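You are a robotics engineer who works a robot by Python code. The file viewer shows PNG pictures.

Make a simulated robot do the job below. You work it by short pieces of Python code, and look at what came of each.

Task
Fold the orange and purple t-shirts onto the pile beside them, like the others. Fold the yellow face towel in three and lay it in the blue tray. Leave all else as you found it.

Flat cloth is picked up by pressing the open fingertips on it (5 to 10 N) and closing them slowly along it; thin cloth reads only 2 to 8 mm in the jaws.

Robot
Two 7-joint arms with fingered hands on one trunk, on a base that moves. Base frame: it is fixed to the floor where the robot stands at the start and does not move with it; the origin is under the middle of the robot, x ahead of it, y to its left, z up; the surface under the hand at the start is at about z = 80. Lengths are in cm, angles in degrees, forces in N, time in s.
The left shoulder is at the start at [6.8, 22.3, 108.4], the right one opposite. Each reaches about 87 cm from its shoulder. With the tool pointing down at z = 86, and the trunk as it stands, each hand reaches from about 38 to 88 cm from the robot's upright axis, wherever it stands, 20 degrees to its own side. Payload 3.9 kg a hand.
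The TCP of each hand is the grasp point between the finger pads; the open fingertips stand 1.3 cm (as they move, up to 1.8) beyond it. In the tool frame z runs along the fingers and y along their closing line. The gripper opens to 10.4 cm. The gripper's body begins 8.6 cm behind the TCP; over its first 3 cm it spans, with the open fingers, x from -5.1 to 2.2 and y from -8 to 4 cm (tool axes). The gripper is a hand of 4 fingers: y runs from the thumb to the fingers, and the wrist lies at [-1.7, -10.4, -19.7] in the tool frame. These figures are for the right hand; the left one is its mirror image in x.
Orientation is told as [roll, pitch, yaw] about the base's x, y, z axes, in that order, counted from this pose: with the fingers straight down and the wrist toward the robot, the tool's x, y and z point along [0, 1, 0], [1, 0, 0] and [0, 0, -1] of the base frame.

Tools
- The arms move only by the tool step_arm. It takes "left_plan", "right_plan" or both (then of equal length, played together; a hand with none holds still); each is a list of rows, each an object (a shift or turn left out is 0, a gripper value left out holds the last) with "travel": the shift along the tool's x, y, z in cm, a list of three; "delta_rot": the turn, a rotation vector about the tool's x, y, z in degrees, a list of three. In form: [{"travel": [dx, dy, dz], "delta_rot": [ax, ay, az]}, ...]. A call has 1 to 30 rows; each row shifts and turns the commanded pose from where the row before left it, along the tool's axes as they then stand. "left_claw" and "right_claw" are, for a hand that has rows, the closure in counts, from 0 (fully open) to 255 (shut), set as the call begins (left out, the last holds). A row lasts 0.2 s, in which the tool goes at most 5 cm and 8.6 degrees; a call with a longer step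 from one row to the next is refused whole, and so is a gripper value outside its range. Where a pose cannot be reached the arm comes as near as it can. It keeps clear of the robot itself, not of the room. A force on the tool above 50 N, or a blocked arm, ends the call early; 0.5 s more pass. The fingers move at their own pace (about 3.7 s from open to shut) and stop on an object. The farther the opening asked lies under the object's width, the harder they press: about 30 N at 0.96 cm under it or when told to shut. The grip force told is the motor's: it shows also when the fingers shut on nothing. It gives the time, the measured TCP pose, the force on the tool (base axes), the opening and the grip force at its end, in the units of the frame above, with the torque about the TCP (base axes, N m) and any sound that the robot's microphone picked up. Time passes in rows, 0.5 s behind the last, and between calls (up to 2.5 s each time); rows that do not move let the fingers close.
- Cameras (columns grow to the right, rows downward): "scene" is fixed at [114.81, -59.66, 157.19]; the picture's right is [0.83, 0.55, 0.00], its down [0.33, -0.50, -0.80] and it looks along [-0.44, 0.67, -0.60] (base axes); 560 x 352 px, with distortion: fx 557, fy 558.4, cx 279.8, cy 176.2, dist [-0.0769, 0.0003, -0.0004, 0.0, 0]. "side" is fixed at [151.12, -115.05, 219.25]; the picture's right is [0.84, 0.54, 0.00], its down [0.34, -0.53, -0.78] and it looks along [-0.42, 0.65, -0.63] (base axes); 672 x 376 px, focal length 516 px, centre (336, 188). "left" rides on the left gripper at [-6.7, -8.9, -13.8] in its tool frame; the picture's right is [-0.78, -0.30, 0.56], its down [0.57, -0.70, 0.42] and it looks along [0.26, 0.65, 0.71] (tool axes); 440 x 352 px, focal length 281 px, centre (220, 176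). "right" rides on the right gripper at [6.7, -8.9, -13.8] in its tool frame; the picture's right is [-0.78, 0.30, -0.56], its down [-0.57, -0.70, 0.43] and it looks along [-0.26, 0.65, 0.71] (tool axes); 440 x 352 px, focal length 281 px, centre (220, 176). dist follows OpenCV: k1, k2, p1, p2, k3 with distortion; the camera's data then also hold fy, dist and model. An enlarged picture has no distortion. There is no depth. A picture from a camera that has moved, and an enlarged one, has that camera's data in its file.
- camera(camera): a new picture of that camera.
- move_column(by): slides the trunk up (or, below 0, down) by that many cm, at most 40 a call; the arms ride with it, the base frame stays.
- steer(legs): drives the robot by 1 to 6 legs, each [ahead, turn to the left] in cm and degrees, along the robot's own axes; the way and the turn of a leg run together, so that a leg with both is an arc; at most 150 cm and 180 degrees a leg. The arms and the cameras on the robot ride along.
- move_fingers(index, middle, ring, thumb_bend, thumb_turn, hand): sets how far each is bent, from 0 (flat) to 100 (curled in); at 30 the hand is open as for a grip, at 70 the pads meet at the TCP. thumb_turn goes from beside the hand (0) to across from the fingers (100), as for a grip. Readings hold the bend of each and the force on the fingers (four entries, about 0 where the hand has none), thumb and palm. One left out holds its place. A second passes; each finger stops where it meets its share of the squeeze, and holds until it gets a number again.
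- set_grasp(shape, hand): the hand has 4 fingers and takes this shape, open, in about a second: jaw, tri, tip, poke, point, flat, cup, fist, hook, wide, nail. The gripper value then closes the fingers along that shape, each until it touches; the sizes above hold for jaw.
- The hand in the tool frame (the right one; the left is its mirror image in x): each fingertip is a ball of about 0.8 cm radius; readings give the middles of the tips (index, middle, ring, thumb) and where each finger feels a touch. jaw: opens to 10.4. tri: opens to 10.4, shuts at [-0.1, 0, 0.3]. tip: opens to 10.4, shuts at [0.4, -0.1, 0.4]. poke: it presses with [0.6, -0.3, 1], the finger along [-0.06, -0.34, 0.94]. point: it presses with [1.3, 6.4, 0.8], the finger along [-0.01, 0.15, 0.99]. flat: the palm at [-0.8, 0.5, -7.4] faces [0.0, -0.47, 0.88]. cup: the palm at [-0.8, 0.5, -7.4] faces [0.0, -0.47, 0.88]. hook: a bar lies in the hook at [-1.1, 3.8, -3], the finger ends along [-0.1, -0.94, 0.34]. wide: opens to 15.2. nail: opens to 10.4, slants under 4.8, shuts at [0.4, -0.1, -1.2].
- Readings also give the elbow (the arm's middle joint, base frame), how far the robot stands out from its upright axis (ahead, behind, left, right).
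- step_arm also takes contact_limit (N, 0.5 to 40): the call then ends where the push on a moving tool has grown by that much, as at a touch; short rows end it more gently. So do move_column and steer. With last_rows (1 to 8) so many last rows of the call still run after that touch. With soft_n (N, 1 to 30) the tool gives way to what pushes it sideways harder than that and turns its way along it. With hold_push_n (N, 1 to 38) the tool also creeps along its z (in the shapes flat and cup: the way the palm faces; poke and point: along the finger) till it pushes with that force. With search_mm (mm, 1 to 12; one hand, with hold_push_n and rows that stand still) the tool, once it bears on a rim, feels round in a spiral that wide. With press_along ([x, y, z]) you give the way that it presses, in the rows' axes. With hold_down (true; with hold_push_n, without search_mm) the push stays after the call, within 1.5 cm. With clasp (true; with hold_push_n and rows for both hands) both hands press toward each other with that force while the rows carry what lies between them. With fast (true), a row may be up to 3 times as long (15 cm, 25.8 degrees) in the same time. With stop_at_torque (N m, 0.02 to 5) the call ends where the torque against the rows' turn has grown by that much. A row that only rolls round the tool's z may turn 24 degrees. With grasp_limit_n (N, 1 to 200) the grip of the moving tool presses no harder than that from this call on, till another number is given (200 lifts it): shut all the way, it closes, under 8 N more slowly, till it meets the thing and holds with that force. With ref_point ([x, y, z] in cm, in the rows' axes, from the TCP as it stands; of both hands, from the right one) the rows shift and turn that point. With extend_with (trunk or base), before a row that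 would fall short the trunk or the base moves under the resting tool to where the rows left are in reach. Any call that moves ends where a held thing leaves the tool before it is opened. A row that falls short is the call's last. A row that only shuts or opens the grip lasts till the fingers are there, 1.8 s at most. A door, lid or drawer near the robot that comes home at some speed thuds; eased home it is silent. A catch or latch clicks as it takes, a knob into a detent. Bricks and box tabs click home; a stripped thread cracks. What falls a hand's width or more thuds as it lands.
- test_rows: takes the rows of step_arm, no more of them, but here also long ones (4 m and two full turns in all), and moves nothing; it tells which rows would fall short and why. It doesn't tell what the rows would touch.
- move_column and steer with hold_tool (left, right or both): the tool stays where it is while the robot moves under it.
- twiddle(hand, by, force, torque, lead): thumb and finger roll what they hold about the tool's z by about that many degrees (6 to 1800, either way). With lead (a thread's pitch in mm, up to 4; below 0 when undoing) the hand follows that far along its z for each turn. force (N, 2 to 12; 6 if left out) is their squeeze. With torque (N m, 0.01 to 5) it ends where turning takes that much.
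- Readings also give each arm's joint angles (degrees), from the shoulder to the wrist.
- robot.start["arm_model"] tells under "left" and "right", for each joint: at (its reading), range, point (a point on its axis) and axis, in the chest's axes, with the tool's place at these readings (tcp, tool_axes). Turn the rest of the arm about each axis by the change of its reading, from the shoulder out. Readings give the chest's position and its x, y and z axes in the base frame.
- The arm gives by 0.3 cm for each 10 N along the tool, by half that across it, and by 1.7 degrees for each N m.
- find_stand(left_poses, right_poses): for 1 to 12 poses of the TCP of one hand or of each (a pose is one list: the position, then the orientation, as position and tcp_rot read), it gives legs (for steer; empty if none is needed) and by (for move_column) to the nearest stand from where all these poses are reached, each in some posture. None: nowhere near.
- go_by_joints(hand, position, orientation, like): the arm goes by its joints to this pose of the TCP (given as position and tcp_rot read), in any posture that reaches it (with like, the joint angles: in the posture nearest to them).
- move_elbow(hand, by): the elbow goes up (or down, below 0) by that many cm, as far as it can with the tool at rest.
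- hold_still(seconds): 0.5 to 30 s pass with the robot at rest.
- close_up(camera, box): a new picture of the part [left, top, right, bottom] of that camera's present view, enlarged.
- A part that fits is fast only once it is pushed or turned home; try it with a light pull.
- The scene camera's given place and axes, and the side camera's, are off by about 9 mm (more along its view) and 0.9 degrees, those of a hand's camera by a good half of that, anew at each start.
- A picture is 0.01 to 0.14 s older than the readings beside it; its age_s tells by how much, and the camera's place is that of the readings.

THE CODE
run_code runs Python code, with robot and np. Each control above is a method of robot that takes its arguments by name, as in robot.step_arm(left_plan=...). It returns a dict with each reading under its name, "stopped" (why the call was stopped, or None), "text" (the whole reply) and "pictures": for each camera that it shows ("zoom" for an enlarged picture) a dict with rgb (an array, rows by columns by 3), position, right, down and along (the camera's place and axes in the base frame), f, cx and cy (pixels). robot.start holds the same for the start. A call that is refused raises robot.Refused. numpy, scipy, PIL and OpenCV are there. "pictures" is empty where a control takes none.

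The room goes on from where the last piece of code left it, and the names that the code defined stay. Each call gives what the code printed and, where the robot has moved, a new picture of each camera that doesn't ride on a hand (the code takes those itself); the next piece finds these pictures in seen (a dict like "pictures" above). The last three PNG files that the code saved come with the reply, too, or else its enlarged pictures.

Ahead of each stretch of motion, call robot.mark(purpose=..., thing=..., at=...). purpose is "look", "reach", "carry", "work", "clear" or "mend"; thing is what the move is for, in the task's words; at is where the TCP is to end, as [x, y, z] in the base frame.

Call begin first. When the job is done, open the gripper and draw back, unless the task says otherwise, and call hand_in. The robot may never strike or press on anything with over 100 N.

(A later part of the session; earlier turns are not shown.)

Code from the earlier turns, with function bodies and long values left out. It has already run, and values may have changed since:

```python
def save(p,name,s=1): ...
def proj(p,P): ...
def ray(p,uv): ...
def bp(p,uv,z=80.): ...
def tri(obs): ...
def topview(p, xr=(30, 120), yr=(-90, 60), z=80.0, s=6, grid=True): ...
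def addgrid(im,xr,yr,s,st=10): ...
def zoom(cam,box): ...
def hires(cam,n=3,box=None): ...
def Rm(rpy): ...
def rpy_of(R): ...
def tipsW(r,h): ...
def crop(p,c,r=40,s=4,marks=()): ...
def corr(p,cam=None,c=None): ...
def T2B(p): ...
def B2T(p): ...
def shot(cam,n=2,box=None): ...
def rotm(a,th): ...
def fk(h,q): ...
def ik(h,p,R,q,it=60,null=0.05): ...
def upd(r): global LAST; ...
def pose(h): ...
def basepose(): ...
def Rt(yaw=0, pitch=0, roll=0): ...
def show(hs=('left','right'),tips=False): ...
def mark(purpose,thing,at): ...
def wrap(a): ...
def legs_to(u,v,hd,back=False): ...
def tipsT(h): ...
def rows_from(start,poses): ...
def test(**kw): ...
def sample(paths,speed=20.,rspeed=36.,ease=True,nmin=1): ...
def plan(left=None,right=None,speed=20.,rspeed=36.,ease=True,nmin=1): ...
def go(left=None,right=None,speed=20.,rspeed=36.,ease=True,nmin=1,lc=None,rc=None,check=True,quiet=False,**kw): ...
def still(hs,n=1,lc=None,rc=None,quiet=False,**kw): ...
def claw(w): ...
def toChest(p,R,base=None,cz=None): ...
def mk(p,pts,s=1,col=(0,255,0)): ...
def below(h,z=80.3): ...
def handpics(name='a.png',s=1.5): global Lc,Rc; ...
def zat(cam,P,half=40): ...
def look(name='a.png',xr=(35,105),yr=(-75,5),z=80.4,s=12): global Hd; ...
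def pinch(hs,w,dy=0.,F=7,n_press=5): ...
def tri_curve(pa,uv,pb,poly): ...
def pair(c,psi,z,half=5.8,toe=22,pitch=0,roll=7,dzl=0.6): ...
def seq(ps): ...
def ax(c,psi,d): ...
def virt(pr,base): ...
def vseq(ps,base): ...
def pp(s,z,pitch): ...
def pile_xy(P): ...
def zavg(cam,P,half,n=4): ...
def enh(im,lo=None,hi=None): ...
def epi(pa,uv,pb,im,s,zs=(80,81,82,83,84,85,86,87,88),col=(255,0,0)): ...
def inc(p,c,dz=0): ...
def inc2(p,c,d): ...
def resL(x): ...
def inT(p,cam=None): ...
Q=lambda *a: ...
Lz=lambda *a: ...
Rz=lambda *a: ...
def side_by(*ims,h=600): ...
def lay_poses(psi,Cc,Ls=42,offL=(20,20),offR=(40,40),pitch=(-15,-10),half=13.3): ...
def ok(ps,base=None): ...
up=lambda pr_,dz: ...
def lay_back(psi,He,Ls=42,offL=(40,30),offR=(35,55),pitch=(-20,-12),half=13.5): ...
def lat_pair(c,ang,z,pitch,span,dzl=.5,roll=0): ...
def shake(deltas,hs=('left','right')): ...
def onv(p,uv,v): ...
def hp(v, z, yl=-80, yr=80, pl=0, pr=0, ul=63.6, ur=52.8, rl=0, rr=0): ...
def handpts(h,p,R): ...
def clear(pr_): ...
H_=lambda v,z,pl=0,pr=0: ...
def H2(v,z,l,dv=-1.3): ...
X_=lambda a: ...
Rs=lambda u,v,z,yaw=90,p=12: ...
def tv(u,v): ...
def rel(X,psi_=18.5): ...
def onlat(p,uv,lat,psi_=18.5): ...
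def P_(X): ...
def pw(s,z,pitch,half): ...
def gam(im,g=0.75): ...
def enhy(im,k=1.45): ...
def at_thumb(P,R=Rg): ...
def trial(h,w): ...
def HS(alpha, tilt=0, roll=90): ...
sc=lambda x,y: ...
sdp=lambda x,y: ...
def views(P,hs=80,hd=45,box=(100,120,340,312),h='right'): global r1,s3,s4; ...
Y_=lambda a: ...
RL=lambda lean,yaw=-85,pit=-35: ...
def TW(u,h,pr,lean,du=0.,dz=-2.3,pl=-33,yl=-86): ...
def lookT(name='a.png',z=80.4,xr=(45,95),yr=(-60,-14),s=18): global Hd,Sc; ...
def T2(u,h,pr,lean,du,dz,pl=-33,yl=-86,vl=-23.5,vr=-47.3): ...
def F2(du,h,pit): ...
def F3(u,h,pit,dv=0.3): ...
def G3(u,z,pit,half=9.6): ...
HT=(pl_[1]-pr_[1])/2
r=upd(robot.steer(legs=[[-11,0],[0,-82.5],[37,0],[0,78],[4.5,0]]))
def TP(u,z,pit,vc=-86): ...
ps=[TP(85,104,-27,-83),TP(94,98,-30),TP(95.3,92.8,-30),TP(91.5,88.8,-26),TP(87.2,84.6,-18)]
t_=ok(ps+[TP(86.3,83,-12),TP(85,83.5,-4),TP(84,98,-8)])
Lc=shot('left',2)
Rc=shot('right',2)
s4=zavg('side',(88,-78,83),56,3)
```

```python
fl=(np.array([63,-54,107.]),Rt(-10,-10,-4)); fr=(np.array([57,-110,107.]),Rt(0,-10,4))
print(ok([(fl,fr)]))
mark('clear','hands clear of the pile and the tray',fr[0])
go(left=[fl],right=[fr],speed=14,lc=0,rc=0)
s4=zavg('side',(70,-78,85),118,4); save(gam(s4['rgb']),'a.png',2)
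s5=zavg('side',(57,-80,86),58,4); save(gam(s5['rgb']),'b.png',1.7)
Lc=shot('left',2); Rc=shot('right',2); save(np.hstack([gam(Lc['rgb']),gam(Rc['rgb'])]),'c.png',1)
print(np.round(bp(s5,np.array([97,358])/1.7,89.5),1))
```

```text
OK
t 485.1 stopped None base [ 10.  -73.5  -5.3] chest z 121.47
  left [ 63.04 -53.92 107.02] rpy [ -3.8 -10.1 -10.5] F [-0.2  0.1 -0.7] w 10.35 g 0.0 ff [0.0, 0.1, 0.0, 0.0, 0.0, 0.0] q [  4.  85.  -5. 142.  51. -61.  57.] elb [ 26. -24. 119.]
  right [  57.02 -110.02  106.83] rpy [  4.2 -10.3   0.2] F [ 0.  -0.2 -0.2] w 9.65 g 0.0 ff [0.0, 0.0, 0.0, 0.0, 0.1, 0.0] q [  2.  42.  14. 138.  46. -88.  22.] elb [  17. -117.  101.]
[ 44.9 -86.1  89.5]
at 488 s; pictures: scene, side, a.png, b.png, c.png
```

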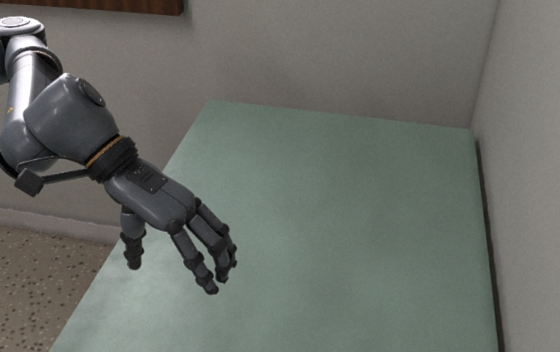

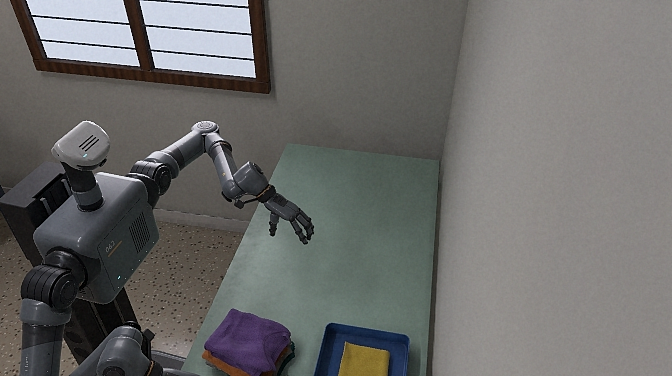

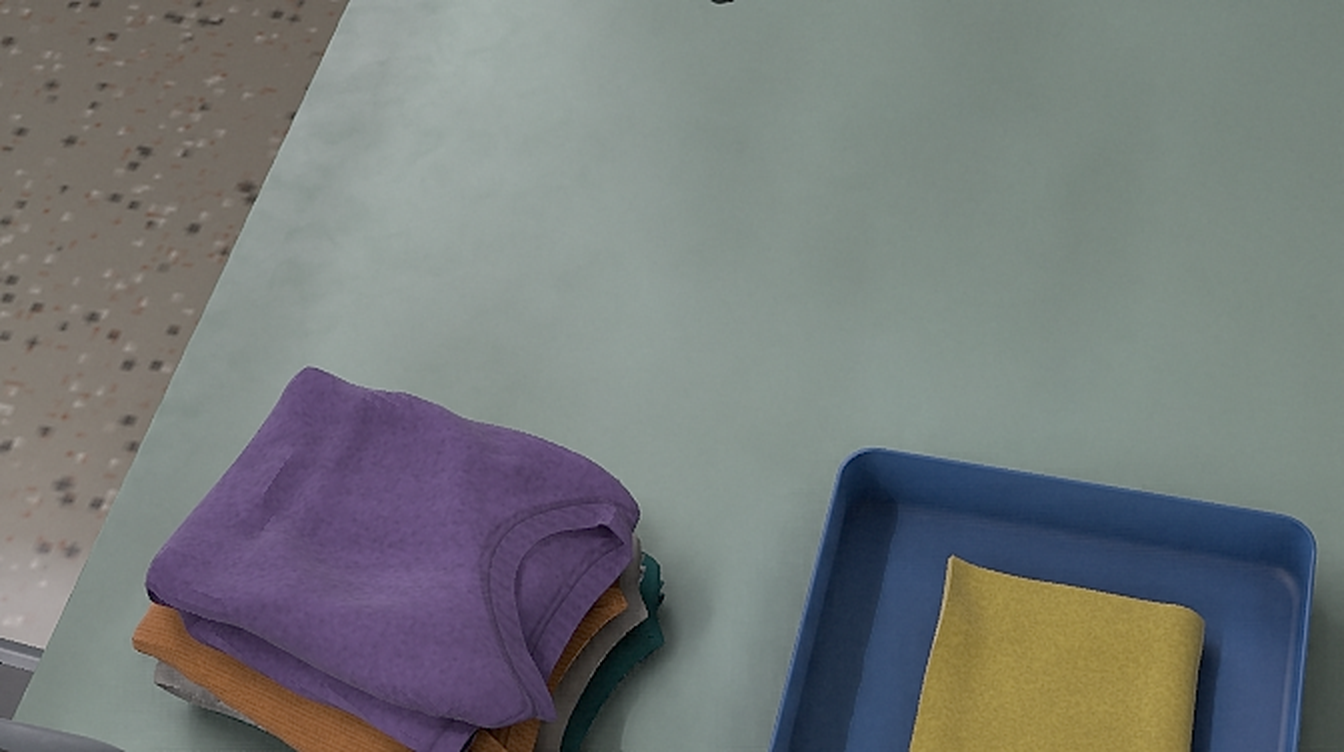

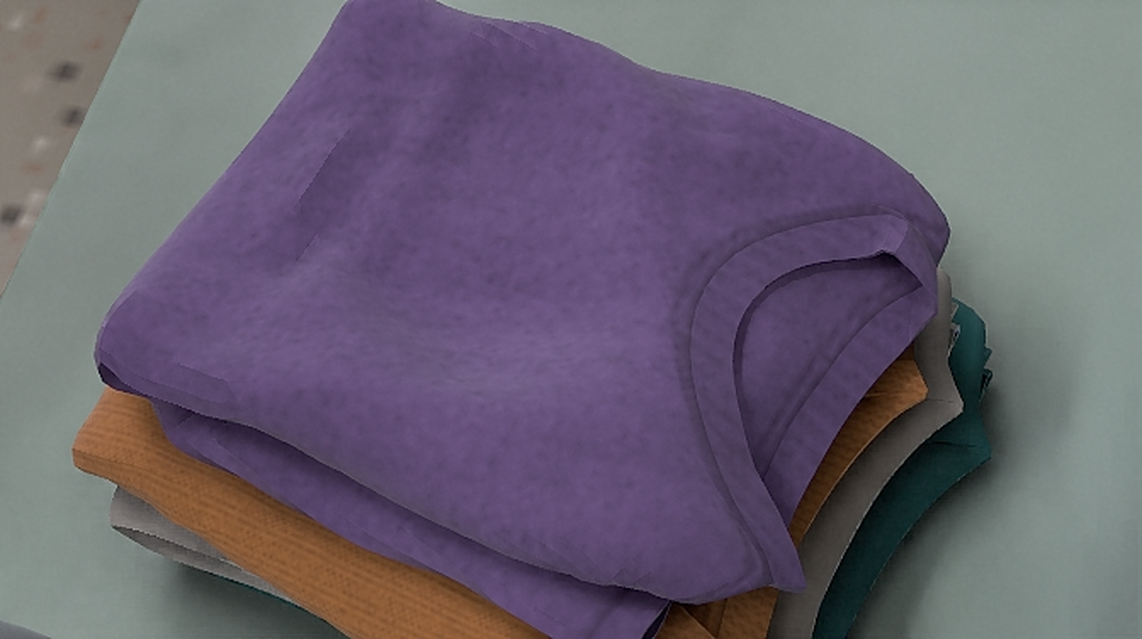

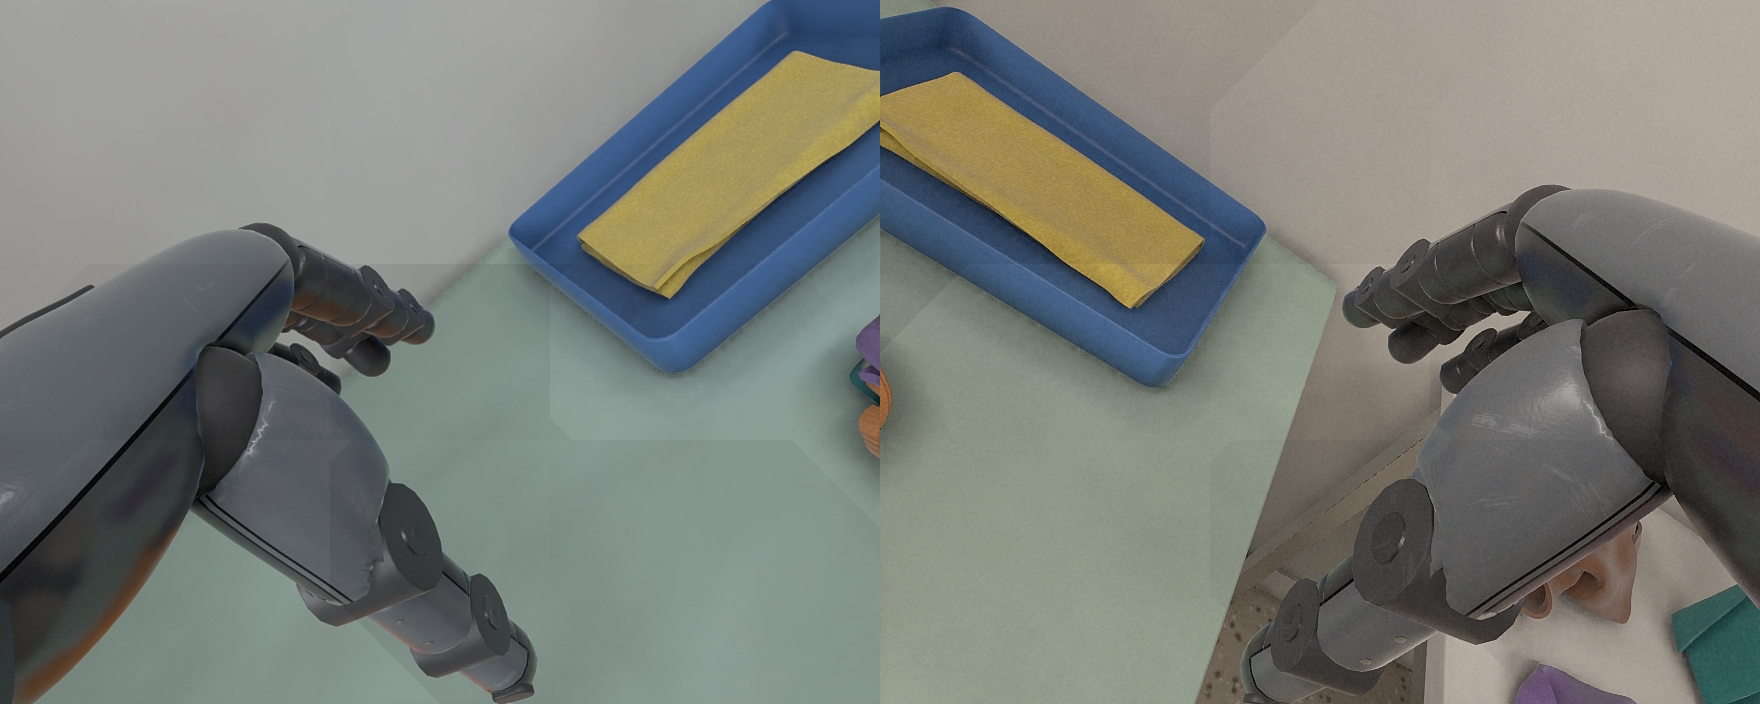

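Request:
hand_in()

```text
Handed in.
```

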